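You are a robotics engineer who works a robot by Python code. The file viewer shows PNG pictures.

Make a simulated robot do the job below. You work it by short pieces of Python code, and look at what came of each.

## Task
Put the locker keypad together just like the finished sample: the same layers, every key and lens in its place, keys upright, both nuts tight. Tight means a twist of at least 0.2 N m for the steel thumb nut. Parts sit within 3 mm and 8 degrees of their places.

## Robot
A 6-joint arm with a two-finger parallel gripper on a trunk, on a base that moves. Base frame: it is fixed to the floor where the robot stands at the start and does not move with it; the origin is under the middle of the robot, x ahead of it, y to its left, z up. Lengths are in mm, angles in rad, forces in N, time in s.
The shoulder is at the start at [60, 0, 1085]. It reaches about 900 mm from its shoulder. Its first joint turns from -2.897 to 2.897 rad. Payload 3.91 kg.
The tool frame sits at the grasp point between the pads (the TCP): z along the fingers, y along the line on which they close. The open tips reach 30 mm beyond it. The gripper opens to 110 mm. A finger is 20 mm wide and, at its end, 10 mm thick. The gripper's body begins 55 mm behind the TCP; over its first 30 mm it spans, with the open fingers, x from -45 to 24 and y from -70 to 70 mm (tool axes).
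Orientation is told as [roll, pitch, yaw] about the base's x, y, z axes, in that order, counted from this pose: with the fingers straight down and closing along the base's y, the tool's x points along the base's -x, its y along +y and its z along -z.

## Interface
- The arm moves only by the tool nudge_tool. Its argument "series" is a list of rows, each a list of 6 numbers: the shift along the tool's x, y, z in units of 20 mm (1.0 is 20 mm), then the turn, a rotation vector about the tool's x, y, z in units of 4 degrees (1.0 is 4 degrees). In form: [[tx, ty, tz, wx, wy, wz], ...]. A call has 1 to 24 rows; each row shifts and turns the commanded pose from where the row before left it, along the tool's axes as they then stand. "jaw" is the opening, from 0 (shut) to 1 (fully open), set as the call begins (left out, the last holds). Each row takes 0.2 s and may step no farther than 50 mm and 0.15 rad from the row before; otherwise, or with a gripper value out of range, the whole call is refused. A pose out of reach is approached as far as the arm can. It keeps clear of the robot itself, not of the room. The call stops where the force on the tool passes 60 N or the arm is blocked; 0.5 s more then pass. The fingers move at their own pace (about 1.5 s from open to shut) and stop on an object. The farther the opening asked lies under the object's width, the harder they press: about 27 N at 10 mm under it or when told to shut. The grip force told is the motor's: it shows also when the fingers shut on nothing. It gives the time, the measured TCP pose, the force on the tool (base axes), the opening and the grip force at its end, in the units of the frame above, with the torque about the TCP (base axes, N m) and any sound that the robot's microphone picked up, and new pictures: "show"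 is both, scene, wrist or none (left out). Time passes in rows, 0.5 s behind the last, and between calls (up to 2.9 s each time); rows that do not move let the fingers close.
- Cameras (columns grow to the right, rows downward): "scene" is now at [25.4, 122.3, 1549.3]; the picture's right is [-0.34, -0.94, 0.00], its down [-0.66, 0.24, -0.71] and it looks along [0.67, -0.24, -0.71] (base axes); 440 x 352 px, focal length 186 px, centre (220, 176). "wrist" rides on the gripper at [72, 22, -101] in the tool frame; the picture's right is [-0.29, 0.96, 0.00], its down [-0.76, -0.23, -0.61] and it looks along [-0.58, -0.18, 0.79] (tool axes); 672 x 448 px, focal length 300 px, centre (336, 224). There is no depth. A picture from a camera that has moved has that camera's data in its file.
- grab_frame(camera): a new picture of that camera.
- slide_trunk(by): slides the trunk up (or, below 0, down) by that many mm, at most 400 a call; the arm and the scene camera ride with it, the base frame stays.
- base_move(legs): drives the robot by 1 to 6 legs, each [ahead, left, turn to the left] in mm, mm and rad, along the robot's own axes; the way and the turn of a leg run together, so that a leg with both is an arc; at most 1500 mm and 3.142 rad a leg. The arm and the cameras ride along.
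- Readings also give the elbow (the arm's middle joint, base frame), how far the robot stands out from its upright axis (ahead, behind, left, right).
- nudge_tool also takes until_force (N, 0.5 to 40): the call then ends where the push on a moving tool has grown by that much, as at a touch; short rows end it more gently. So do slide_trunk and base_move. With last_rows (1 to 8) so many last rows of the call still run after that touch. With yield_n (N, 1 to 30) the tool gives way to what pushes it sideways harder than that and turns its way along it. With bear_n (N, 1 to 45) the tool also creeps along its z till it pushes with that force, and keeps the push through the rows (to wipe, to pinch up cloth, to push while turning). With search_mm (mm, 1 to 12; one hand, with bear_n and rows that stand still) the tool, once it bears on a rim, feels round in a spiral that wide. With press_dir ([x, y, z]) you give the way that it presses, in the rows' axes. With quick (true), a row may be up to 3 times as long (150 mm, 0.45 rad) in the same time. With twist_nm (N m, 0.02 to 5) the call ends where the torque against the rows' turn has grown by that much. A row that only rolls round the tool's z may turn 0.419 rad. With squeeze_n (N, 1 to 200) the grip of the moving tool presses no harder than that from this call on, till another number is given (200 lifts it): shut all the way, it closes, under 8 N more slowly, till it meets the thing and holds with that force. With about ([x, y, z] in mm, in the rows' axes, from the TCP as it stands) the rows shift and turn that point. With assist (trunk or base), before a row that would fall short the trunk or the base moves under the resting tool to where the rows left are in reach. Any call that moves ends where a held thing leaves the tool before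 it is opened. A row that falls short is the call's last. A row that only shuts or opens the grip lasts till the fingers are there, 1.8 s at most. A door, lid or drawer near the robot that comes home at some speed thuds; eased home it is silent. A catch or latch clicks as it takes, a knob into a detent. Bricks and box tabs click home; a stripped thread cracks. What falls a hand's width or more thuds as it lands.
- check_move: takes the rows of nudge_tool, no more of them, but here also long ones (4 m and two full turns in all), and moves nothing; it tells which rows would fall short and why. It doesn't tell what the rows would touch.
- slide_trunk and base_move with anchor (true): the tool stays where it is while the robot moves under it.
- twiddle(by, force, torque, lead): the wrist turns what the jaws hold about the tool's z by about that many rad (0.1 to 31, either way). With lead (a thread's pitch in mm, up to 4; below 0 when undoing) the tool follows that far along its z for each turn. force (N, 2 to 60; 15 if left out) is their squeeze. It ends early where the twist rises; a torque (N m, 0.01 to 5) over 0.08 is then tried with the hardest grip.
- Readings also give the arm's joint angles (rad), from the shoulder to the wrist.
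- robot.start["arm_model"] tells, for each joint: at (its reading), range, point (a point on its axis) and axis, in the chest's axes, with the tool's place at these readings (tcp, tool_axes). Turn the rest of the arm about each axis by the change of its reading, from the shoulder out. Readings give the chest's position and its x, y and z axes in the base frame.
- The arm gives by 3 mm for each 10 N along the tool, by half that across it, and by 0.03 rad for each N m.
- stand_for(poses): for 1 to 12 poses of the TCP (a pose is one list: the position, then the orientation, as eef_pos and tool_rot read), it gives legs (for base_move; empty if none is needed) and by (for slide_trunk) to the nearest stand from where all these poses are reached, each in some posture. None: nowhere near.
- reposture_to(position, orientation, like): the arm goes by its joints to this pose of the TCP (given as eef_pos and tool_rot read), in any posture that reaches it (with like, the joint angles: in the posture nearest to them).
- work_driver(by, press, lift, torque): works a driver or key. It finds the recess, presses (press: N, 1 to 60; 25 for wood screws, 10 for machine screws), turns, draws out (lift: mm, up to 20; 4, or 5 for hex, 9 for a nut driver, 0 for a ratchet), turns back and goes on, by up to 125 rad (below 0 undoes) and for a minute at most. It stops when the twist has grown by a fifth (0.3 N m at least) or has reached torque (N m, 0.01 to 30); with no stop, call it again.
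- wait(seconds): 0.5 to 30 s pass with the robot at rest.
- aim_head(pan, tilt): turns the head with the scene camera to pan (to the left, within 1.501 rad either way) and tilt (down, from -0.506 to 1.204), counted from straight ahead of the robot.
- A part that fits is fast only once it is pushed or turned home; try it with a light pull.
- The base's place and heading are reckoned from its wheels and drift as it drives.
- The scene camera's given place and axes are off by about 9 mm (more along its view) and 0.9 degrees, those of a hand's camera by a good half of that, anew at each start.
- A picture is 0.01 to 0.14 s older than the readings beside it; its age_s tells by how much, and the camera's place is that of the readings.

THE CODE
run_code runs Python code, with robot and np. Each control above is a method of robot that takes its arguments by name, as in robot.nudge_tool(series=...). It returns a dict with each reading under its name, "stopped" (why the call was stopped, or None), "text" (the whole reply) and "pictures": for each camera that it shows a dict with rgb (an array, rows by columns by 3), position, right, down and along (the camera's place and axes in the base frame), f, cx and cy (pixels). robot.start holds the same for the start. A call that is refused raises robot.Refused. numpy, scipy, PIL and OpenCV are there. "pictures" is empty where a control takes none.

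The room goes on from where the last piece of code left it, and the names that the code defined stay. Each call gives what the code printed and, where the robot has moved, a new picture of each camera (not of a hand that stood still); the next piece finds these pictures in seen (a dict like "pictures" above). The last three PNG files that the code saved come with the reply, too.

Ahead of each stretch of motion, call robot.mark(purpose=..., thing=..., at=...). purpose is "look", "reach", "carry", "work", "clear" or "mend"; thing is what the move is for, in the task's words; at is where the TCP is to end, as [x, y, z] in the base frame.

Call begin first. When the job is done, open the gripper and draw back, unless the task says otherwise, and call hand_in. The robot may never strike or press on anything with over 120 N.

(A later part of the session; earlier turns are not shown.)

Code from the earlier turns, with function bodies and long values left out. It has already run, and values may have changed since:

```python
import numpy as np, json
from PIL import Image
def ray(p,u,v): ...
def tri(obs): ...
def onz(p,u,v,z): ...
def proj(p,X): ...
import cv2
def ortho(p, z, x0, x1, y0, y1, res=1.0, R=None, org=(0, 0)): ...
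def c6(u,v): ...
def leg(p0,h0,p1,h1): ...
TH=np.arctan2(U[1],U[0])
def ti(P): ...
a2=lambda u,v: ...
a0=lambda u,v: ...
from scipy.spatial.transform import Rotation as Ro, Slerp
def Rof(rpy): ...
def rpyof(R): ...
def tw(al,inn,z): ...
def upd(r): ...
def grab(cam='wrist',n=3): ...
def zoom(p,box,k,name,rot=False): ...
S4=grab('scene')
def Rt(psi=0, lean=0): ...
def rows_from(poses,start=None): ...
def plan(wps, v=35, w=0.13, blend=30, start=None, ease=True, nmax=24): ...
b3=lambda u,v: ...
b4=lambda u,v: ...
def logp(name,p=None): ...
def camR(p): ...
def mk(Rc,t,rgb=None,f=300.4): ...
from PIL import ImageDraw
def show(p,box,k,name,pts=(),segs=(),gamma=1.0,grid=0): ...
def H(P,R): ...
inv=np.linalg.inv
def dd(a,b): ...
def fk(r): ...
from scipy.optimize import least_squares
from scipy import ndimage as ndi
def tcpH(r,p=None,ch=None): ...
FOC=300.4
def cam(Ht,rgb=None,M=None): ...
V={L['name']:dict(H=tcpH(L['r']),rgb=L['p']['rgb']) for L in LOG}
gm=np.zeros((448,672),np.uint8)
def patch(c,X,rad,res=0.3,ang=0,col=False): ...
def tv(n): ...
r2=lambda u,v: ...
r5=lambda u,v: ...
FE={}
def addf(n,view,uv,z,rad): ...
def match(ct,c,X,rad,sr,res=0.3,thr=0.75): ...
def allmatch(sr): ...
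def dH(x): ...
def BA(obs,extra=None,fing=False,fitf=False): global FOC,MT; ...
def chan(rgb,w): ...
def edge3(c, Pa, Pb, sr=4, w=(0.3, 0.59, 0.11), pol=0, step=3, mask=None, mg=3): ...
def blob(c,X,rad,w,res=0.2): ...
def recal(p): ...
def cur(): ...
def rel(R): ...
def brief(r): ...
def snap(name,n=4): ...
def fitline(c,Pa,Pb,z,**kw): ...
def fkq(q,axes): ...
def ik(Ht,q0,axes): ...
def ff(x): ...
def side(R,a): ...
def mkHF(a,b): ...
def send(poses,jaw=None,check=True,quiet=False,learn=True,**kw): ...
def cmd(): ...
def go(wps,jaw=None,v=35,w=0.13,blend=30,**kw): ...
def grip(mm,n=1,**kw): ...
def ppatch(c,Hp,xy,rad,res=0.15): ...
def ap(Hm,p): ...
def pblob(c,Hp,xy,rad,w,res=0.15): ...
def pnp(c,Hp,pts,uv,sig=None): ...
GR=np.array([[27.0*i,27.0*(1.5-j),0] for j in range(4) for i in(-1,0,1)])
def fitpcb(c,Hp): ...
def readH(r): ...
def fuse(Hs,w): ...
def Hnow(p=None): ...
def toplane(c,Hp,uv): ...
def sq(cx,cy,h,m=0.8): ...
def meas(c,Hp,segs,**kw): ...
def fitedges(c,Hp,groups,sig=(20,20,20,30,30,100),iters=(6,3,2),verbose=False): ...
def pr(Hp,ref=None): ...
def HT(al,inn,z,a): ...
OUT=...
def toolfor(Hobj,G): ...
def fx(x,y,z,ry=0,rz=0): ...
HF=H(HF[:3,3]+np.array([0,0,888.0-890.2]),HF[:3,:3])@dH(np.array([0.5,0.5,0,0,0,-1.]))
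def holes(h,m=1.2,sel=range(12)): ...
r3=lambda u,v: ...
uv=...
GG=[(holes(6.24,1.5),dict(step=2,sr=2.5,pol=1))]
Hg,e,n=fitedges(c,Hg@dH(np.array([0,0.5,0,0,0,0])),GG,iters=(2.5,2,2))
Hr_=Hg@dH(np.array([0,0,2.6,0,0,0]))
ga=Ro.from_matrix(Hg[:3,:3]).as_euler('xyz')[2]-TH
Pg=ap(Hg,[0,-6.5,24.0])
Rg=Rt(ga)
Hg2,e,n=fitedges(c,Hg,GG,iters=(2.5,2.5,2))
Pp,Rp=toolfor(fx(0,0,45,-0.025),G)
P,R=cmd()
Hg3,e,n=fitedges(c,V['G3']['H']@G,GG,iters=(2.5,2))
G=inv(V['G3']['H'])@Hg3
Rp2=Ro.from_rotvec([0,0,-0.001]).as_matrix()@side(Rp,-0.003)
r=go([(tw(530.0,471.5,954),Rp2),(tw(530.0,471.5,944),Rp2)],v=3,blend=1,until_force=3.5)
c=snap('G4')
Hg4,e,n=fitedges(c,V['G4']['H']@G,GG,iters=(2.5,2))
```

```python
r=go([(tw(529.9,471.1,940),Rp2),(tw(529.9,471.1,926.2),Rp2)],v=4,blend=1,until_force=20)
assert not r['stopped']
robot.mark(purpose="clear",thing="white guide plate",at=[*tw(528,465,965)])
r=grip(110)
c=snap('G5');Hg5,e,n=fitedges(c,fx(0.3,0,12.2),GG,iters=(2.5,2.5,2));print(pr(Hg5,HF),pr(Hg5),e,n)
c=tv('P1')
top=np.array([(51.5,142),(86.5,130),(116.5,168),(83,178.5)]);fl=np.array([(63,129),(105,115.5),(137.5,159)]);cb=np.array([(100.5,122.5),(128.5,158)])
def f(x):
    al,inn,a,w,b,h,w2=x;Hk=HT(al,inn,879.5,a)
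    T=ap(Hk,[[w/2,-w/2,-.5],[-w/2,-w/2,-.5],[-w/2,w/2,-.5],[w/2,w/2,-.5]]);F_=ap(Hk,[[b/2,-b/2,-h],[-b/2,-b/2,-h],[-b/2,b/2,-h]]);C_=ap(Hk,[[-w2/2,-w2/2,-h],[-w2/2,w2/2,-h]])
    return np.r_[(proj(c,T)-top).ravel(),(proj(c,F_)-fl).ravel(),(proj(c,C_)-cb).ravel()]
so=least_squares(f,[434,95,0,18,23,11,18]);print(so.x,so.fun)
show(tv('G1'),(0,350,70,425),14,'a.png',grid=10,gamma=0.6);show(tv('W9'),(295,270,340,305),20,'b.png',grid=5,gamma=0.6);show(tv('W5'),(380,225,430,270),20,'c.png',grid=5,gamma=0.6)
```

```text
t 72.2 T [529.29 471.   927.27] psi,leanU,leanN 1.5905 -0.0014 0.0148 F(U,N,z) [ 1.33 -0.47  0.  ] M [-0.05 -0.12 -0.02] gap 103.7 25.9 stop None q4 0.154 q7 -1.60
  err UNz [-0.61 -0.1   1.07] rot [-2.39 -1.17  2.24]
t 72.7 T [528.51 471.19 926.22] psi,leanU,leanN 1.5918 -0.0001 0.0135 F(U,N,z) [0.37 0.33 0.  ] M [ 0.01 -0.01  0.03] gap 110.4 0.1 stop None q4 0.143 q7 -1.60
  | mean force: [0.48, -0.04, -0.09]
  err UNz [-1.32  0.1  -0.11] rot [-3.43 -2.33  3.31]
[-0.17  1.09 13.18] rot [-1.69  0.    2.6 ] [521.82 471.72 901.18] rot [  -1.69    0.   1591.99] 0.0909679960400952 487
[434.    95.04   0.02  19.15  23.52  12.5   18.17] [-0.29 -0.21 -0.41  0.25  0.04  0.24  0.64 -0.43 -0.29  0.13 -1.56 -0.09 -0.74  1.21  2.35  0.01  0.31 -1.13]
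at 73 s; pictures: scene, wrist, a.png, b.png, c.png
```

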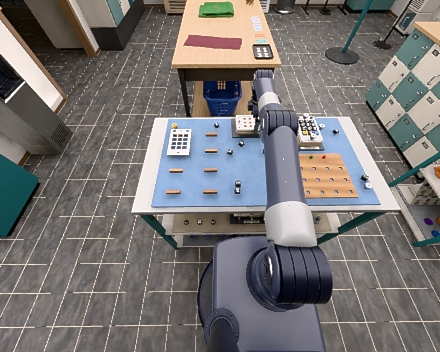

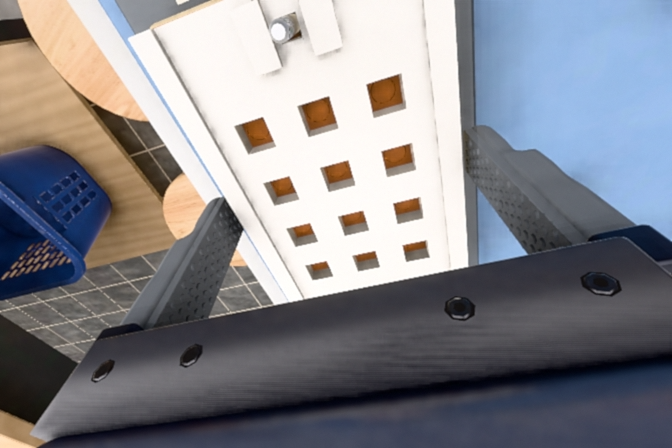

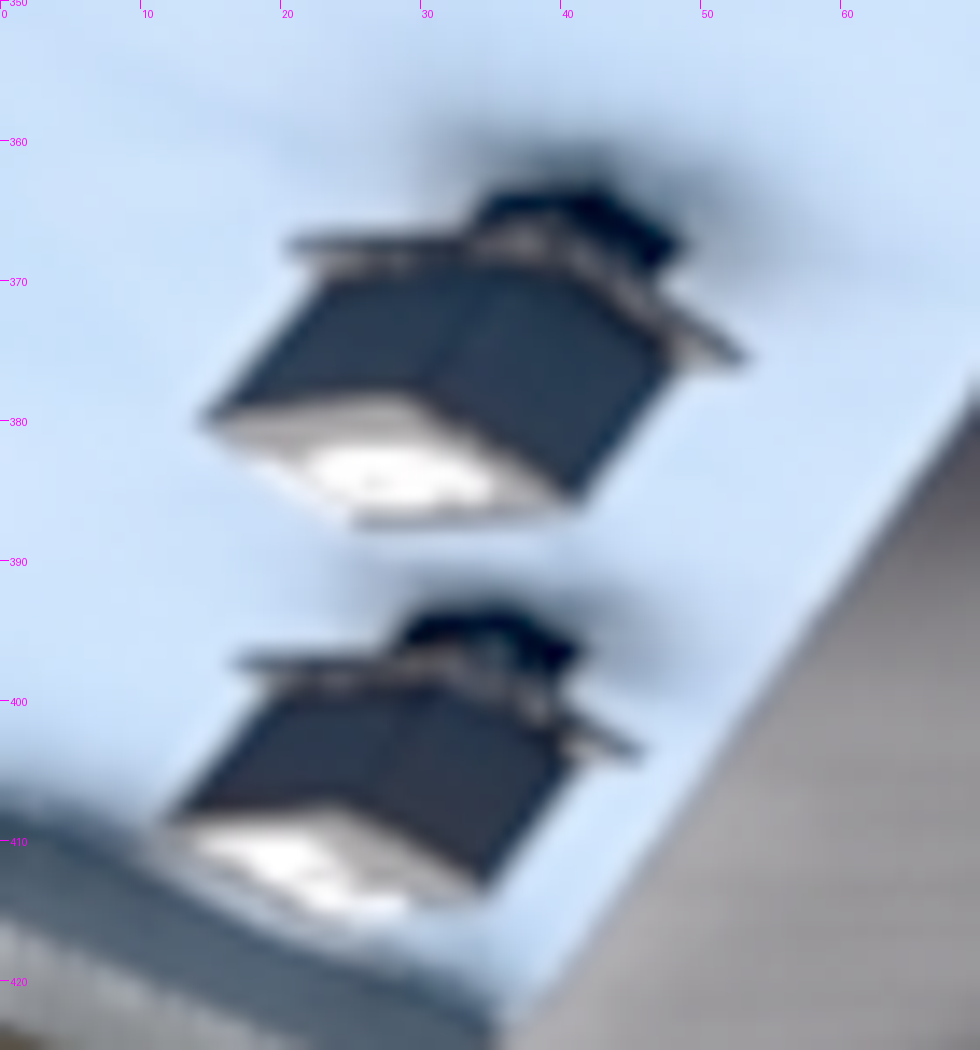

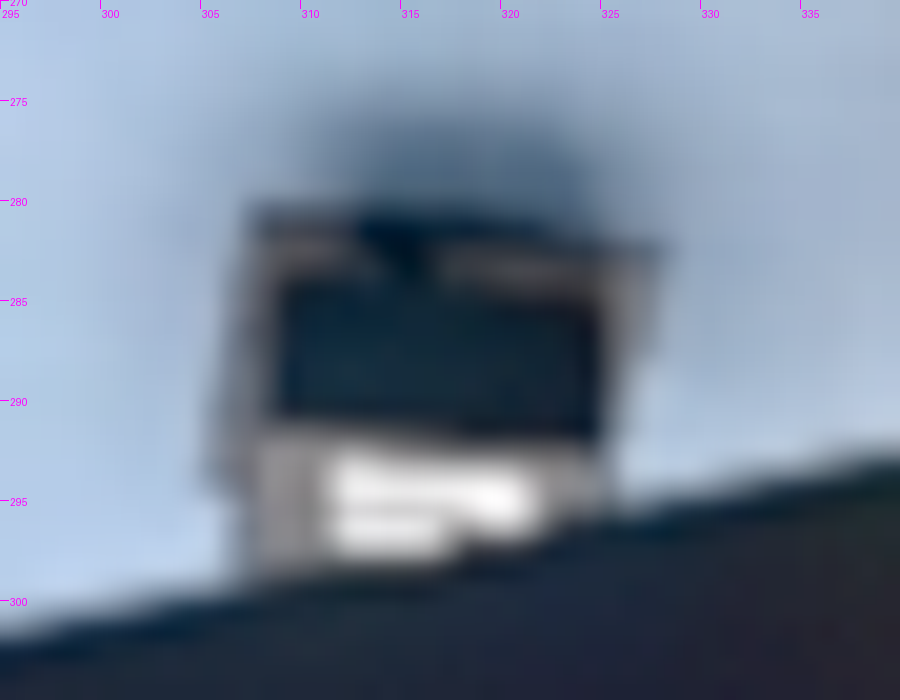

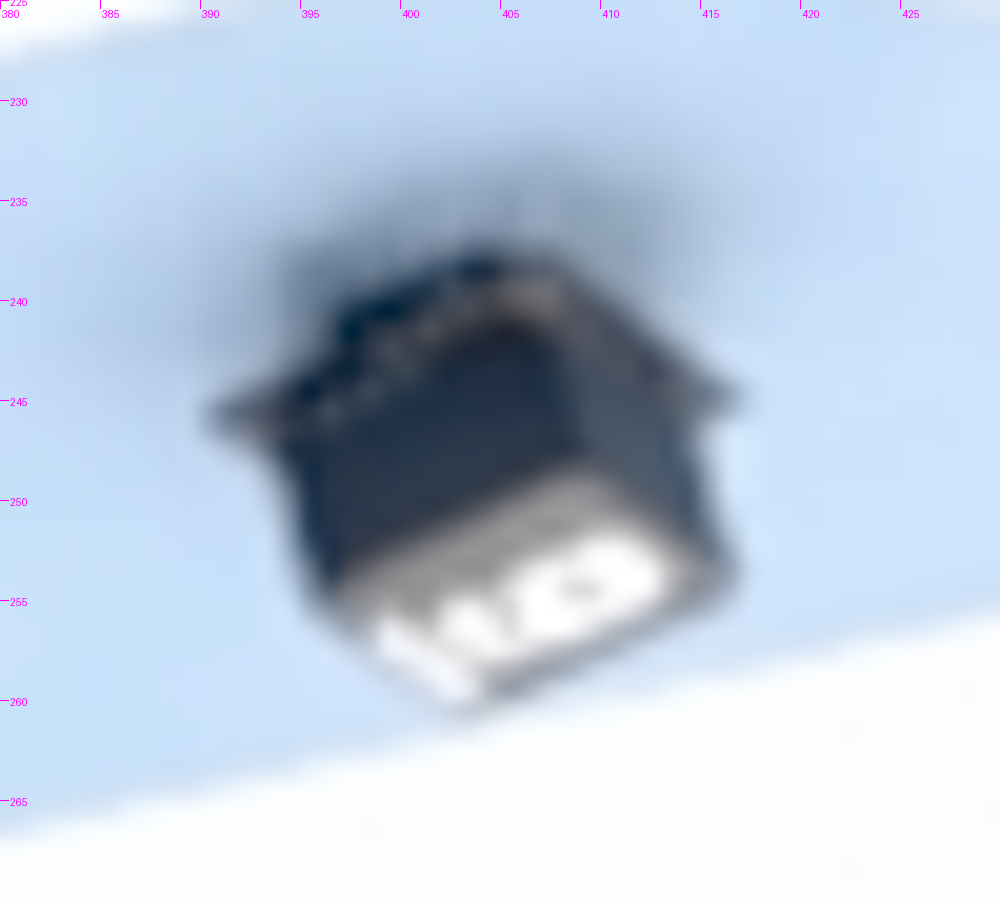

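```python
HG=H(Hg5[:3,3],Ro.from_rotvec([0,0,Ro.from_matrix(Hg5[:3,:3]).as_euler('xyz')[2]]).as_matrix())
ZK=879.6
src={'0':('P1',None),'2':('P1',None),'1':('O1',(125,98)),'4':('O1',(104,209)),'6':('W8',r2(963,298)),'3':('W6',r2(887,547)),'5':('W6',r2(660,380)),'OK':('W6',r2(515,320)),'8':('W7',r2(88,492)),'7':('W4',(80,56)),'9':('W4',r5(975,135))}
KP={}
tiles=[]
for k,(vn,uv) in src.items():
    c=tv(vn);X=onz(c,*uv,ZK) if uv else np.r_[FE['k'+k]['X'][:2],ZK];KP[k]=X
    im,m=patch(c,X,18,0.12,col=True);im=Image.fromarray((255*(im.clip(0,255)/255)**0.7).astype(np.uint8));ImageDraw.Draw(im).text((3,3),k+' '+str(ti(X)[:2].round(0)),fill=(255,0,0));tiles.append(im)
im,m=patch(S4,onz(S4,150+146/6,105+122/6,885),18,0.12,col=True);tiles.append(Image.fromarray(im.clip(0,255).astype(np.uint8)))
cc=Image.new('RGB',(1204,903))
for i,t in enumerate(tiles): cc.paste(t,(301*(i%4),301*(i//4)))
cc.save('a.png')
show(tv('O1'),(600,170,672,260),10,'b.png',grid=10)
```

```text
at 73 s; pictures: a.png, b.png
```

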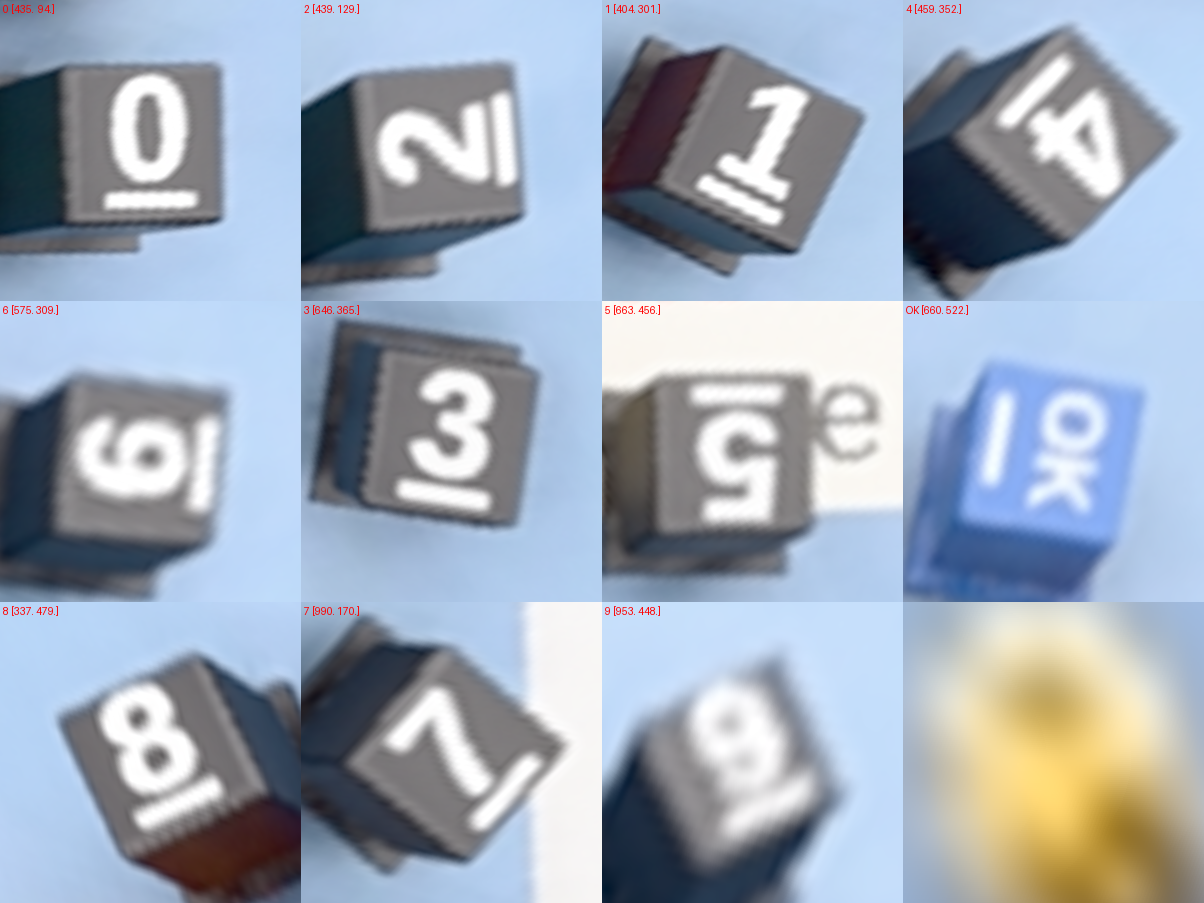

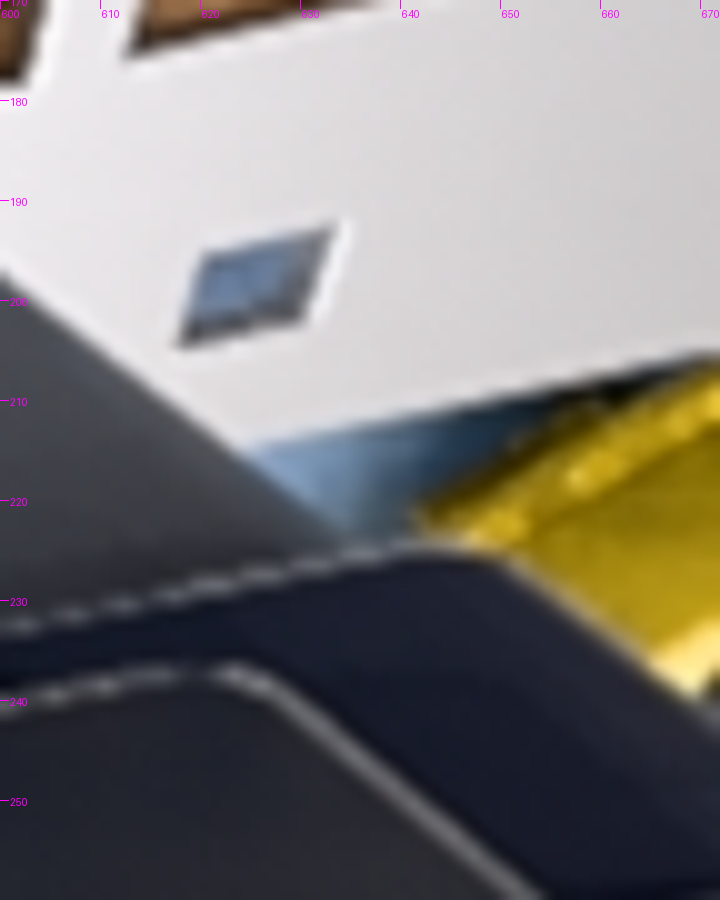

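```python
from scipy.spatial import ConvexHull
KD=dict(w=19.0,b=23.5,h=12.5,t=1.0,r=0.8,s=11.0,L=21.0)
def boxv(hx,hy,z0,z1,cx=0,cy=0): return np.array([[cx+i*hx,cy+j*hy,z] for z in(z0,z1) for i in(-1,1) for j in(-1,1)],float)
BE=[(0,1),(1,3),(3,2),(2,0),(4,5),(5,7),(7,6),(6,4),(0,4),(1,5),(2,6),(3,7)]
def kparts(D): return [(boxv(D['w']/2-D['r'],D['w']/2-D['r'],-D['h'],-D['r']),D['r']),(boxv(D['b']/2,D['b']/2,-D['h']-D['t'],-D['h']),0.),(boxv(D['s']/2,D['s']/2,-D['L'],-D['h']-D['t']),0.)]
def fmask(gap,grow=2):
    ct=cam(np.eye(4));m=np.zeros((448,672),np.uint8)
    for sg in(-1,1):
        for hx,t,z0,z1 in((10,10,-55,30),(11,19,-55,4)):
            uv=proj(ct,boxv(hx,t/2,z0,z1,0,sg*(gap/2+t/2)));cv2.fillConvexPoly(m,cv2.convexHull(np.round(uv-0.5).astype(np.int32)),1)
    cv2.fillPoly(m,[np.array([(0,356),(672,222),(672,448),(0,448)])],1)
    return cv2.dilate(m,np.ones((2*grow+1,)*2,np.uint8))
def silpts(c,Hk,D,step=2.0):
    parts=kparts(D);uvs=[proj(c,ap(Hk,v)) for v,_ in parts];hs=[ConvexHull(u) for u in uvs];out=[]
    for pi,((v,rad),uv,hl) in enumerate(zip(parts,uvs,hs)):
        for (i,j),eq in zip(hl.simplices,hl.equations):
            if (i,j) not in BE and (j,i) not in BE: continue
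            L=np.linalg.norm(uv[i]-uv[j])
            if L<5: continue
            for s_ in np.linspace(2.2/L,1-2.2/L,max(1,int((L-4)/step))):
                X=ap(Hk,v[i]*(1-s_)+v[j]*s_);q=proj(c,X)+eq[:2]*rad*FOC/((X-c['position'])@c['along'])
                if all((h2.equations[:,:2]@q+h2.equations[:,2]).max()>2.0+2.2*parts[k][1] for k,h2 in enumerate(hs) if k!=pi): out.append((pi,i,j,q,eq[:2]))
    return out
def silobs(c,Hk,D,mask,sr,w=(.3,.59,.11),pol=1,mg=6,stem=False):
    g=chan(c['rgb'],w);ss=np.arange(-sr,sr+.01,0.25);out=[]
    for pi,i,j,q,n in silpts(c,Hk,D):
        if pi==2 and not stem: continue
        if not(sr+2<q[0]<670-sr and sr+2<q[1]<446-sr) or mask[int(q[1]),int(q[0])] or mask[int(q[1]+2*n[1]),int(q[0]+2*n[0])]: continue
        t=np.array([-n[1],n[0]]);prf=np.mean([ndi.map_coordinates(g,((q+t*k)[None]+ss[:,None]*n-0.5).T[::-1],order=1) for k in(-.7,0,.7)],0)
        d=ndi.gaussian_filter1d(prf,2,order=1)*4*pol;k=d.argmax()
        if k<1 or k>len(d)-2 or d[k]<mg: continue
        out.append((pi,i,j,q+n*(ss[k]+0.125*(d[k-1]-d[k+1])/(d[k-1]-2*d[k]+d[k+1])),n))
    return out
def silres(c,Hk,D,ob):
    parts=kparts(D);Xs=[ap(Hk,v) for v,_ in parts];uvs=[proj(c,X) for X in Xs];o=[]
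    for pi,i,j,q,n in ob:
        a,b=uvs[pi][i],uvs[pi][j];t=(b-a)/np.linalg.norm(b-a);m=np.array([-t[1],t[0]]);m*=np.sign(m@n);rad=parts[pi][1]
        if rad:
            X=(Xs[pi][i]+Xs[pi][j])/2;v=X-c['position'];dist=np.linalg.norm(v);e=Xs[pi][j]-Xs[pi][i];nn=np.cross(v,e);nn/=np.linalg.norm(nn)
            off=abs((proj(c,X+nn*rad)-proj(c,X))@m)
        else: off=0
        o.append((q-a)@m-off)
    return np.array(o)
def fitkey(c,Hk,mask,sig=(10,10,0.4,3,3,300),iters=(6,3,2),D=None,**kw):
    D=D or KD;H0_=Hk.copy();x=np.zeros(6)
    for sr in iters:
        ob=silobs(c,Hk,D,mask,sr,**kw)
        f=lambda x:np.r_[silres(c,H0_@dH(x),D,ob)/0.3,x/np.array(sig)]
        x=least_squares(f,x,loss='soft_l1').x;Hk=H0_@dH(x)
    return Hk,float(np.median(np.abs(f(x)[:-6]))*0.3),ob
def showkey(c,Hk,ob=(),name=None,k=7,rad=50,D=None):
    q=proj(c,ap(Hk,[0,0,-7]));segs=[]
    for v,r_ in kparts(dict(D or KD,r=0))[:2]:
        uv=proj(c,ap(Hk,v));segs+=[(uv[i],uv[j]) for i,j in BE[4:8]]
    return show(c,(q[0]-rad,q[1]-rad,q[0]+rad,q[1]+rad),k,name,pts=[o[3] for o in ob],segs=segs,gamma=0.7)
KA={'0':1,'2':94,'1':-27,'4':-132,'6':84,'3':-8,'5':181,'OK':-100,'8':26,'7':49,'9':35}
KH={k:HT(*ti(KP[k])[:2],ZK,np.radians(KA[k])) for k in KA}
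sets=[('0','W9'),('0','P1'),('0','P2'),('2','W9'),('2','P1'),('2','P2'),('1','W8'),('1','O1'),('1','O2'),('4','W8'),('4','O1'),('4','O2'),('3','W6'),('3','W7'),('6','W8'),('8','W7'),('7','W4')]
FK_={};ims=[]
for k,vn in sets:
    Hk,e,ob=fitkey(tv(vn),KH[k],gm);FK_[k,vn]=Hk;print(k,vn,pr(Hk),round(e,2),len(ob))
    if vn in('P1','O1','W6','W4'): ims.append(showkey(tv(vn),Hk,ob,k=4.5))
cc=Image.new('RGB',(1350,900))
for i,t in enumerate(ims[:6]): cc.paste(t,(450*(i%3),450*(i//3)))
cc.save('a.png')
```

```text
0 W9 [432.3   93.87 883.56] rot [-0.29  0.24 16.96] 0.1 44
0 P1 [430.83  94.56 882.87] rot [ 1.33 -1.08 15.64] 0.16 69
0 P2 [430.64  94.18 882.55] rot [ 1.61 -2.78 18.03] 0.16 78
2 W9 [435.57 127.96 884.27] rot [   0.      0.04 1657.36] 0.13 42
2 P1 [434.57 128.59 882.91] rot [  -1.12    0.07 1659.89] 0.17 59
2 P2 [434.41 128.17 882.47] rot [  -2.22   -0.29 1664.41] 0.19 65
1 W8 [406.13 300.5  879.64] rot [  -0.07   -0.03 -465.8 ] 0.08 26
1 O1 [402.48 301.14 883.4 ] rot [   0.3     1.46 -462.06] 0.12 91
1 O2 [402.36 300.52 882.2 ] rot [  -0.07    1.98 -459.64] 0.12 113
4 W8 [461.4 354.4 879.6] rot [   -0.       0.   -2353.23] 0.07 7
4 O1 [457.11 352.33 883.14] rot [   -0.04    -0.   -2359.74] 0.09 50
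4 O2 [456.9  351.66 881.92] rot [   -0.57    -0.12 -2369.36] 0.1 63
3 W6 [645.2  367.41 882.86] rot [   0.02    1.82 -154.01] 0.12 51
3 W7 [643.19 367.24 884.73] rot [  -0.28    0.14 -149.98] 0.16 57
6 W8 [571.43 308.45 879.7 ] rot [   0.02    0.16 1453.29] 0.22 15
8 W7 [341.88 476.64 884.51] rot [ -0.12  -0.75 451.82] 0.15 51
7 W4 [986.9  169.92 885.09] rot [  0.65   0.3  869.66] 0.15 55
at 73 s; pictures: a.png
```

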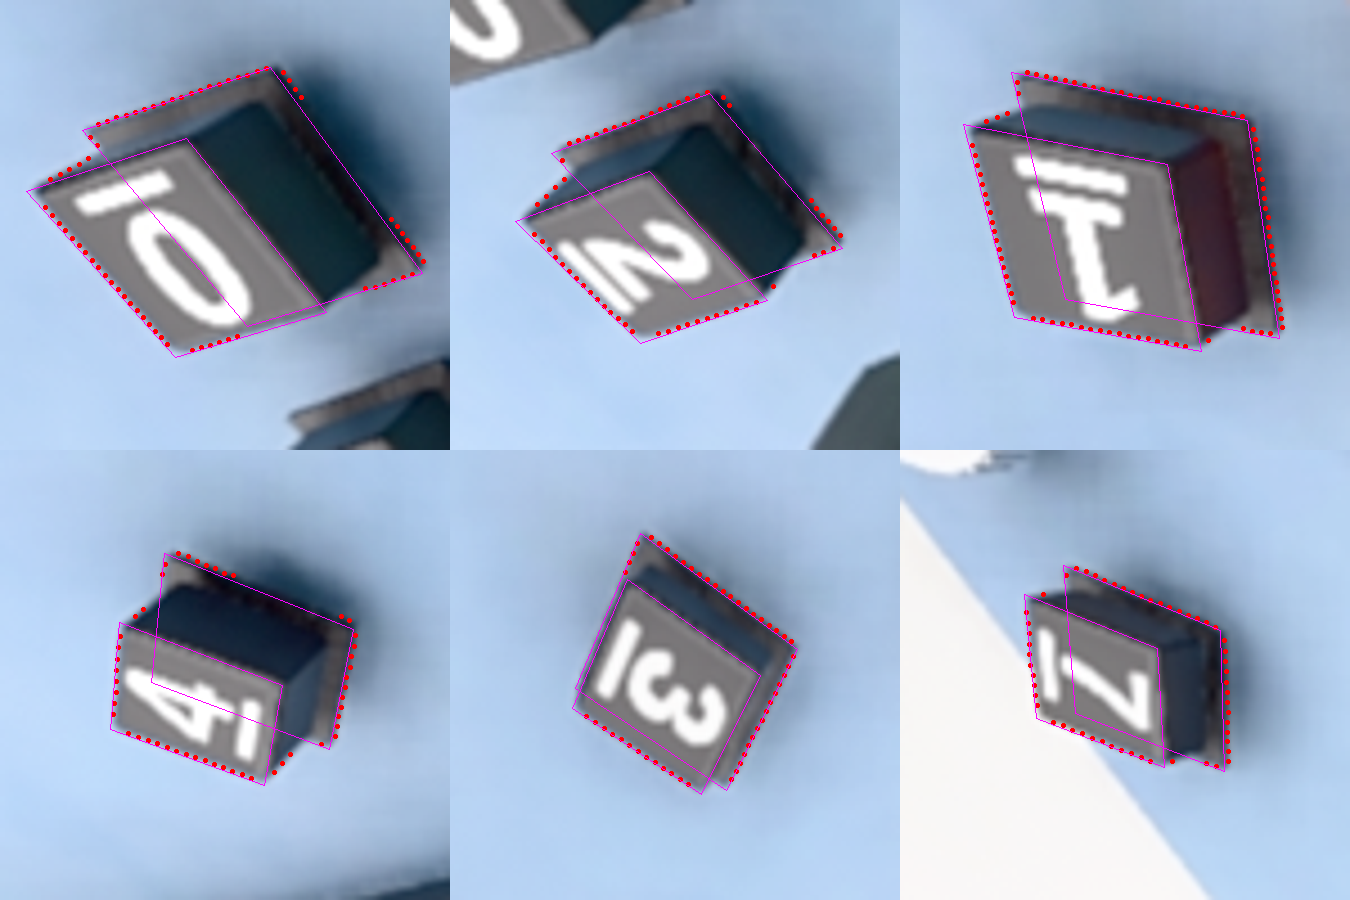

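```python
sets=[s_ for s_ in sets if s_ not in(('4','W8'),('6','W8'),('1','W8'))]
OB={s_:silobs(tv(s_[1]),FK_[s_],KD,gm,2) for s_ in sets}
ks=sorted({k for k,_ in sets});vs=sorted({v for _,v in sets})
def f(x):
    D=dict(KD,w=x[0],b=x[1],h=x[2],t=x[3],r=x[4]);o=[]
    for k,vn in sets:
        i=ks.index(k);j=vs.index(vn);Hk=HT(x[6+3*i],x[7+3*i],x[5],x[8+3*i]/1000);c=cam(V[vn]['H']@dH(x[6+3*len(ks)+6*j:][:6]))
        o.append(silres(c,Hk,D,OB[k,vn])/0.4)
    pv=x[6+3*len(ks):].reshape(-1,6)/np.array([.5,.5,.5,.8,.8,.8])
    return np.r_[np.concatenate(o),pv.ravel(),(x[3]-1.2)/0.4,(x[4]-0.9)/0.3]
x0=np.r_[19.5,24,12.7,1,0.8,879.6,np.concatenate([[*ti(KP[k])[:2],1000*np.radians(KA[k])] for k in ks]),np.zeros(6*len(vs))]
so=least_squares(f,x0,loss='soft_l1',max_nfev=25);print(so.x[:6],np.sqrt(np.diag(np.linalg.inv(so.jac.T@so.jac)))[:6])
KD.update(w=so.x[0],b=so.x[1],h=so.x[2],t=so.x[3],r=so.x[4]);ZK=so.x[5]
for i,k in enumerate(ks): KH[k]=HT(so.x[6+3*i],so.x[7+3*i],ZK,so.x[8+3*i]/1000);print(k,pr(KH[k]))
for k,vn in(('6','W4'),('5','W6'),('9','W4'),('6','G1'),('3','G1')):
    Hk,e,ob=fitkey(tv(vn),KH[k],gm if vn!='G1' else gm*0,sig=(10,10,0.02,1,1,200));print(k,vn,pr(Hk),e,len(ob))
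    if vn!='G1': KH[k]=Hk
    else: FK_[k,vn]=Hk
Hk=FK_['6','G1'];c=tv('G1')
sg=[]
for L in (20,22):
    uv=proj(c,ap(Hk,boxv(5.6,5.6,-L,-13)));sg+=[(uv[i],uv[j]) for i,j in BE[:4]]
show(c,(10,355,60,392),24,'a.png',segs=sg,gamma=0.6)
```

```text
[ 19.61  23.88  13.33   1.22   1.12 879.15] [0.13 0.12 0.12 0.1  0.2  0.83]
0 [434.67  94.94 879.15] rot [ 0.    0.   16.05]
1 [405.72 301.12 879.15] rot [   0.      0.   -461.27]
2 [438.57 129.97 879.15] rot [   0.      0.   1659.53]
3 [646.64 366.88 879.15] rot [   0.      0.   -152.25]
4 [461.74 353.81 879.15] rot [    0.       0.   -2356.95]
7 [991.8  169.32 879.15] rot [  0.     0.   869.97]
8 [337.33 479.25 879.15] rot [  0.     0.   445.04]
6 W4 [574.13 308.05 879.6 ] rot [  -0.02   -0.09 1452.04] 0.14939054646574687 37
5 W6 [661.33 455.84 879.6 ] rot [   -0.       0.04 -3120.51] 0.19290744435534024 36
9 W4 [951.62 448.45 879.6 ] rot [  0.01  -0.01 497.09] 0.178787879369534 7
6 G1 [570.14 305.65 879.6 ] rot [  -0.     -0.14 1641.39] 0.12629312542247084 14
3 G1 [630.37 358.2  879.15] rot [ -0.02   0.03 154.44] 0.253252039559113 13
at 73 s; pictures: a.png
```

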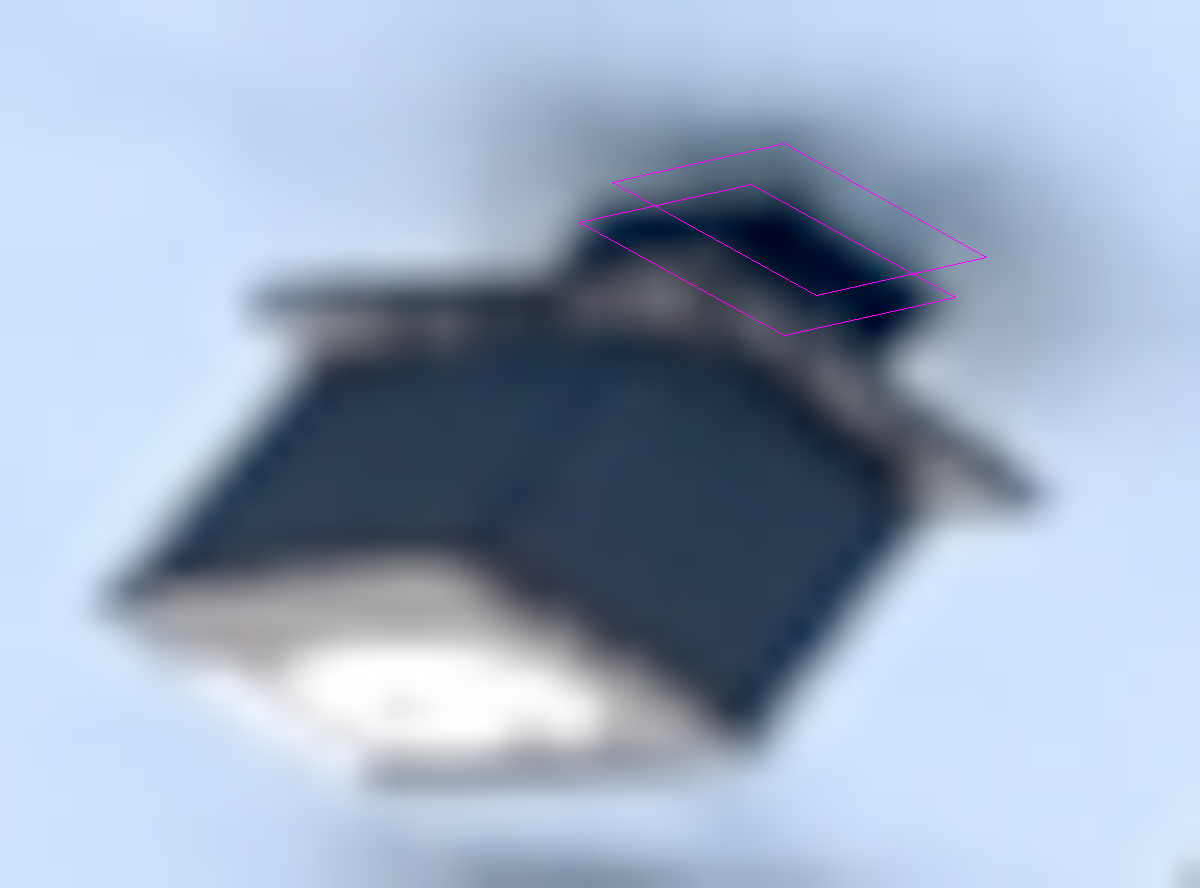

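```python
z24=lambda u,v:(10+u/24,355+v/24)
ob_=np.array([z24(*q) for q in[(105,603),(440,555),(762,750),(360,788),(248,297),(1042,495),(592,205),(790,190),(932,300)]])
c=tv('G1')
def f(x):
    Hk=HT(x[0],x[1],x[5],x[2]);w=KD['w']/2-0.35;b=KD['b']/2;h=KD['h']+.6;s_=x[3]/2;L=x[4]
    P=[[w,-w,-.3],[-w,-w,-.3],[-w,w,-.3],[w,w,-.3],[b,-b,-h],[-b,b,-h],[s_,-s_,-L],[-s_,-s_,-L],[-s_,s_,-L]]
    P=np.array(P)@Ro.from_rotvec([0,0,-np.pi/2]).as_matrix().T
    return np.r_[(proj(c,ap(Hk,P))-ob_).ravel(),(x[5]-879.2)/1]
so=least_squares(f,[574,308,1.452,11,21,879.2]);print(so.x,so.fun)
print('mat z',ti(tri([(tv('W6'),*r2(580,395)),(tv('W7'),*r2(868,280))])[0]))
```

```text
[572.73 306.72   1.44  10.25  20.72 879.  ] [-1.09 -0.36  0.48  0.61 -0.55  0.61  1.13 -0.02 -0.3  -0.77  0.42  0.1   0.05 -0.03 -0.2   0.03  0.09 -0.05 -0.2 ]
mat z [667.36 507.95 809.99]
at 73 s; pictures: none, as the robot has not moved
```

```python
KD.update(L=20.7,s=10.8)
SLOT={k:GR[i] for i,k in enumerate(['1','2','3','4','5','6','7','8','9','C','0','OK'])}
def gpose(phi,lam,depth,dx=0):
    # tool pose in the key's frame (origin: top centre); phi: forward direction in degrees
    R=Rof([0,0,np.radians(phi)])@Ro.from_rotvec([0,-np.radians(lam),0]).as_matrix()
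    fw=np.array([np.cos(np.radians(phi)),np.sin(np.radians(phi)),0])
    return H(np.array([0,0,-depth])+dx*fw-30*R[:,2],R)
def PR(M): return M[:3,3].copy(),M[:3,:3].copy()
def up(M,z):
    M=M.copy();M[2,3]+=z;return M
def slotH(k,z=0): return HG@H(SLOT[k]+np.array([0,0,KD['h']+KD['t']+z]),np.eye(3))
def fresh(M): return H(M[:3,3],Ro.from_matrix(M[:3,:3]).as_matrix())
k='2';GP=gpose(0,10,7)
Hh=up(KH[k]@GP,22);print(ti(Hh[:3,3]),rel(Hh[:3,:3]))
robot.mark(purpose="reach",thing="key 2",at=[*(KH[k]@GP)[:3,3]])
P,R=cmd()
r=go([(P+[0,0,25],R),(tw(522,450,975),R),(Hh[:3,3]+[0,0,30],Hh[:3,:3]),PR(Hh)],v=38,blend=25)
c=snap('k2h');Hk,e,ob=fitkey(c,KH[k],fmask(110),sig=(10,10,0.05,1,1,200));print(pr(Hk),e,len(ob));KH[k]=Hk
Hk2,e,ob2=fitkey(c,Hk,fmask(110),sig=(10,10,5,1,1,200),iters=(2,));print(pr(Hk2),e)
showkey(c,Hk,ob,'a.png')
```

```text
[439.03 124.79 923.7 ] [ 0.09 -0.02  0.17]
t 76.2 T [439.24 123.21 925.  ] psi,leanU,leanN 0.0889 -0.0188 0.1716 F(U,N,z) [-0.24  0.86  0.1 ] M [-0.01  0.    0.  ] gap 110.4 0.0 stop None q4 2.012 q7 0.23
  err UNz [ 0.21 -1.57  1.31] rot [-1.36  3.34  0.82]
[437.11 129.15 879.11] rot [  -0.11   -0.02 1652.76] 0.14980249212480298 61
[437.13 129.78 878.07] rot [  -0.08   -0.02 1654.13] 0.09908435214837438
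at 76 s; pictures: scene, wrist, a.png
```

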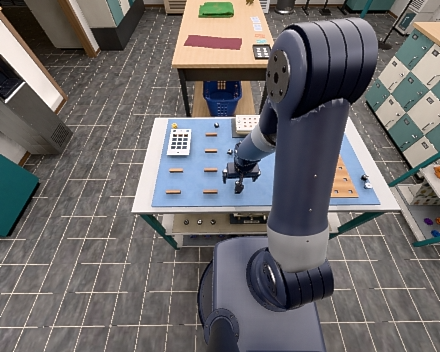

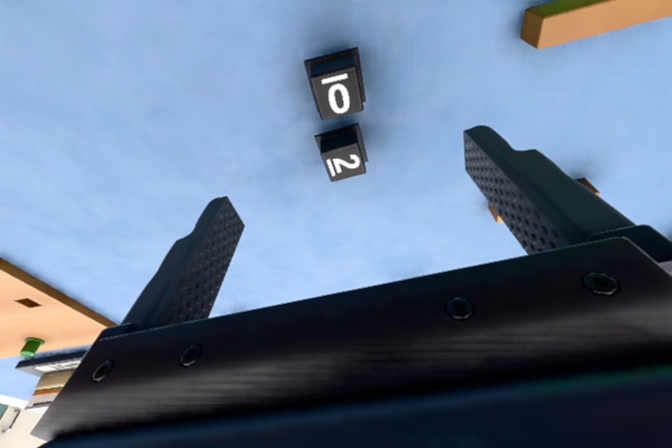

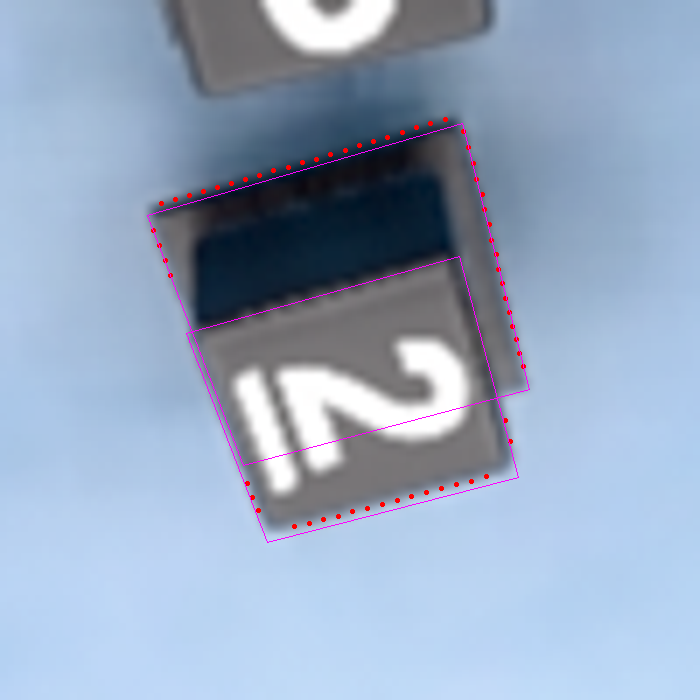

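```python
Hk=up(Hk,-0.4);Hgp=fresh(Hk@GP)
P,R=cmd()
ps=plan([PR(up(Hgp,10)),PR(Hgp)],v=4,blend=2,start=cmd());print(len(ps))
r=send(ps,jaw=32,until_force=5)
assert not r['stopped']
c=snap('k2a');Hk1,e,ob=fitkey(c,Hk,fmask(r['finger_gap']),sig=(10,10,1,1,1,200),iters=(4,2));print(pr(Hk1),e,len(ob),'in tool',(inv(V['k2a']['H'])@Hk1)[:3,3])
r=grip(13)
c=snap('k2g');Hk2,e,ob=fitkey(c,Hk1,fmask(r['finger_gap'],1),sig=(3,3,0.7,10,10,50),iters=(4,2,2));G=inv(V['k2g']['H'])@Hk2;print(pr(Hk2),e,len(ob),'in tool',G[:3,3],Ro.from_matrix((GP@G)[:3,:3]).as_rotvec()*1000)
showkey(c,Hk2,ob,'a.png')
```

```text
8
t 78.6 T [437.31 123.55 901.82] psi,leanU,leanN 0.0816 -0.0155 0.1764 F(U,N,z) [-0.02 -0.61  0.1 ] M [-0.01 -0.02  0.02] gap 32.4 0.0 stop None q4 2.011 q7 0.29
  err UNz [-0.23 -0.4   0.57] rot [ 3.36  1.42 -0.17]
[437.66 129.97 878.34] rot [   0.28    0.03 1653.2 ] 0.11003529035699613 77 in tool [-2.11 -0.89 24.24]
t 79.4 T [437.11 123.73 901.26] psi,leanU,leanN 0.0816 -0.0150 0.1769 F(U,N,z) [-0.2   1.06 -0.1 ] M [0.02 0.04 0.  ] gap 19.1 17.6 stop None q4 2.009 q7 0.30
  | mean force: [-0.19, 0.06, 0.07]
  err UNz [-0.4  -0.17 -0.06] rot [ 3.4   0.74 -0.24]
[436.99 130.06 878.07] rot [   6.66   -4.29 1651.35] 0.06690576434193078 42 in tool [-2.1  -0.4  23.94] [ 6.16 -0.39 -1.14]
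at 79 s; pictures: scene, wrist, a.png
```

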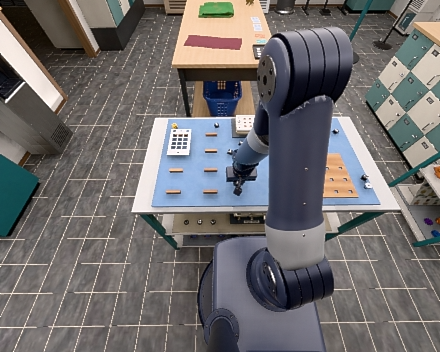

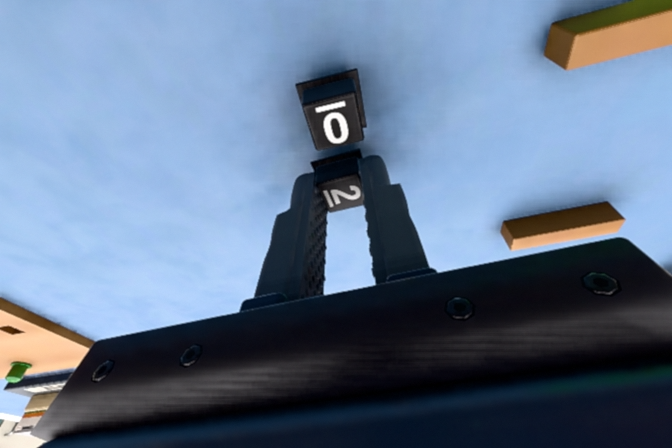

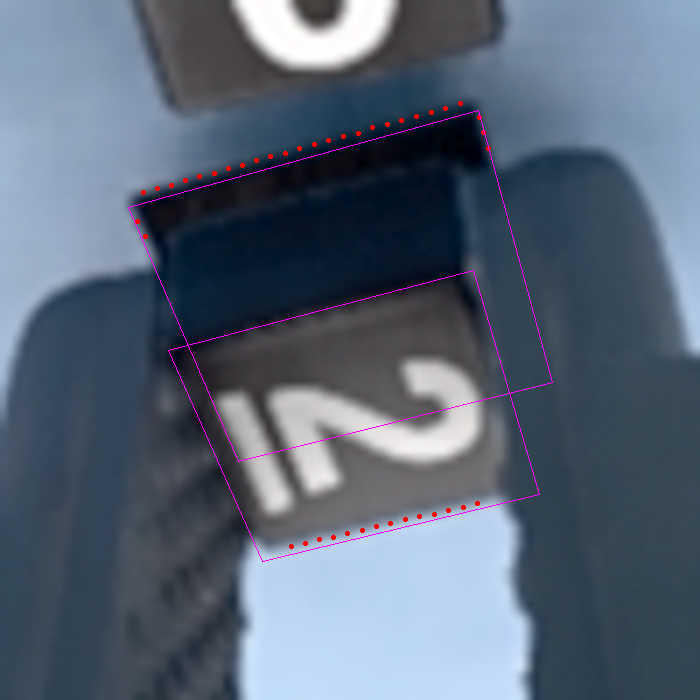

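```python
Hpre=fresh(slotH(k,10)@inv(G));print(ti(Hpre[:3,3]),rel(Hpre[:3,:3]))
robot.mark(purpose="carry",thing="key 2",at=[*up(Hpre,-10)[:3,3]])
P,R=cmd()
r=go([(P+[0,0,70],R),PR(up(Hpre,28)),PR(Hpre)],v=35,blend=18)
c=snap('k2p');Hk3=V['k2p']['H']@G
def gfit(c,Hg0,mask,sel,lens=True,sig=(3,3,2,1.5,1.5,5),verbose=False):
    segs=holes(6.24,1.5,sel)+(sq(-34,71.1,4.05,1.2)+sq(34,71.1,4.05,1.2) if lens else [])
    return fitedges(c,Hg0,[(segs,dict(step=2,sr=4,pol=1,mask=mask,mg=8))],sig=sig,iters=(4,2,1.5),verbose=verbose)
def kmask(c,Hk,grow=3):
    m=np.zeros((448,672),np.uint8);uv=np.concatenate([proj(c,ap(Hk,v)) for v,_ in kparts(dict(KD,r=0))])
    cv2.fillConvexPoly(m,cv2.convexHull(np.round(uv-0.5).astype(np.int32)),1);return cv2.dilate(m,np.ones((2*grow+1,)*2,np.uint8))
m=fmask(19.1,3)|kmask(c,Hk3)
Hg,e,n=gfit(c,HG,m,range(12));print(pr(Hg,HG),e,n)
print('stem bottom vs hole',ap(inv(Hg),ap(Hk3,[0,0,-KD['L']]))-SLOT[k],pr(Hk3,Hg))
sg=[(proj(c,ap(Hg,a)),proj(c,ap(Hg,b))) for a,b in holes(6.24,0)]
show(c,(180,60,500,260),4,'a.png',segs=sg);showkey(c,Hk3,(),'b.png')
```

```text
[480.93 464.64 948.95] [0.02 0.   0.17]
t 82.8 T [479.78 464.73 948.59] psi,leanU,leanN 0.0234 0.0015 0.1701 F(U,N,z) [-0.37 -0.33  0.4 ] M [-0.   -0.01  0.01] gap 19.1 17.8 stop None q4 0.550 q7 0.05
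  err UNz [-1.15  0.09 -0.36] rot [-3.32  0.69  0.1 ]
[ 0.19 -0.29 -0.08] rot [ 2.3   0.37 -0.6 ] 0.0846424686235364 316
stem bottom vs hole [-0.25  1.48  3.46] [-0.19 42.01 24.16] rot [-1.54  2.93  0.7 ]
at 83 s; pictures: scene, wrist, a.png, b.png
```

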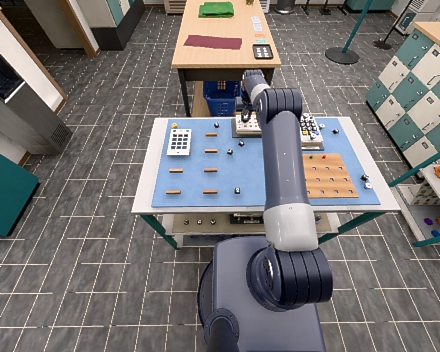

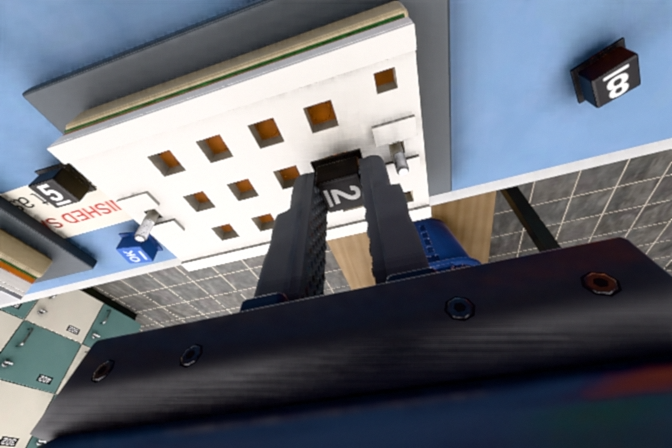

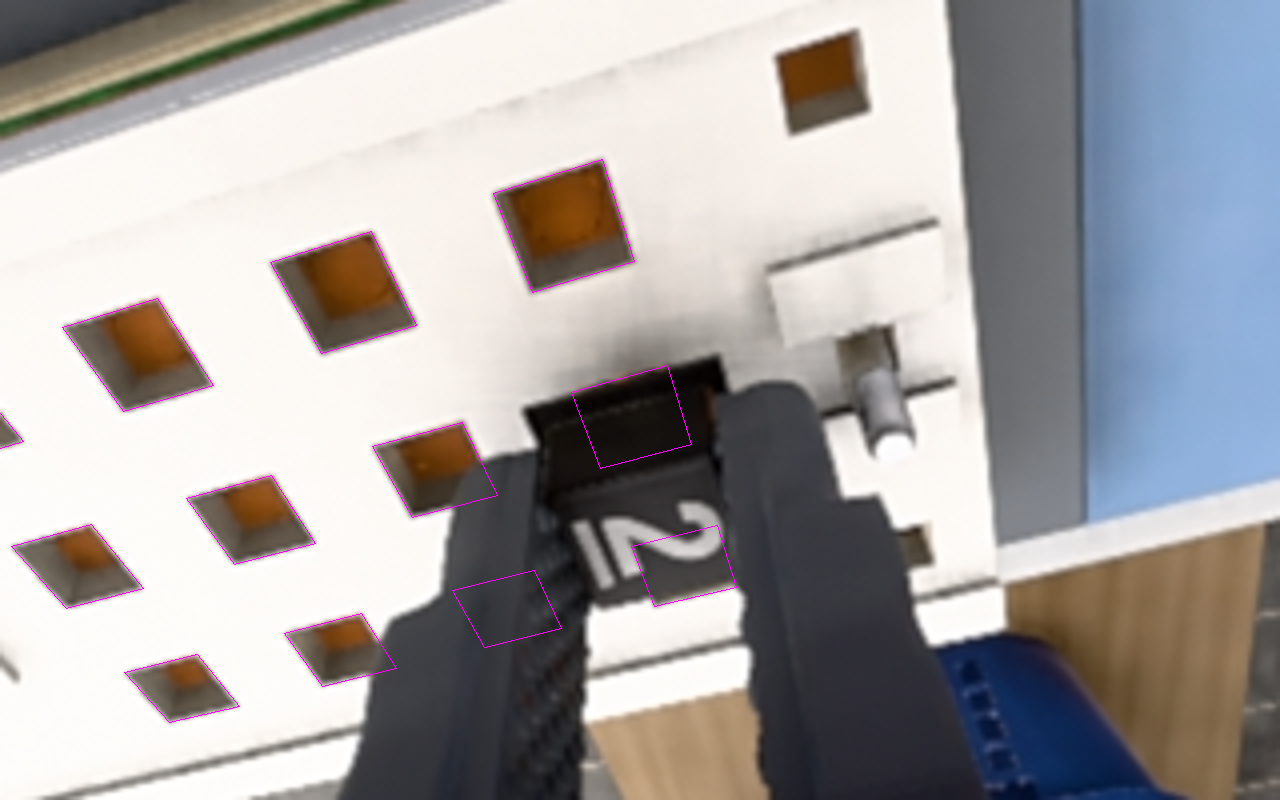

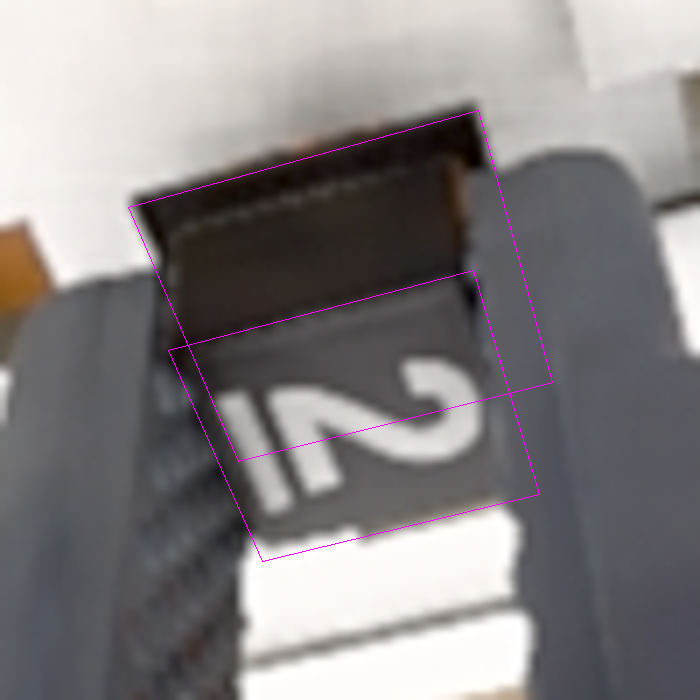

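```python
def offs(c,Ht,G,k,sel,gap=19.1):
    Hk=Ht@G;m=fmask(gap,3)|kmask(c,Hk);Hg,e,n=gfit(c,HG,m,sel)
    o=ap(inv(Hg),ap(Hk,[0,0,-KD['L']]))-SLOT[k];print('guide',pr(Hg,HG),round(e,2),n,'| stem',o,'rot',Ro.from_matrix((inv(Hg)@Hk)[:3,:3]).as_rotvec()*1000);return o,Hg
def shift(dx,dy,dz):
    P,R=cmd();return P+HG[:3,:3]@np.array([dx,dy,dz]),R
r=send([shift(0.15,-0.9,-0.8),shift(0.25,-1.2,-2.2)],learn=False)
c=snap('k2q');o,Hg=offs(c,V['k2q']['H'],G,k,range(12))
```

```text
t 83.5 T [480.99 464.74 946.2 ] psi,leanU,leanN 0.0244 0.0012 0.1699 F(U,N,z) [-0.22 -0.06 -0.7 ] M [-0.03  0.03 -0.03] gap 19.1 17.6 stop None q4 0.552 q7 0.04
  err UNz [-0.99 -0.19 -0.5 ] rot [-3.1   0.76  1.1 ]
guide [ 0.25 -0.54  0.46] rot [1.64 0.62 0.13] 0.09 321 | stem [-0.31  0.53  0.56] rot [-0.73  2.88  0.97]
at 84 s; pictures: scene, wrist
```

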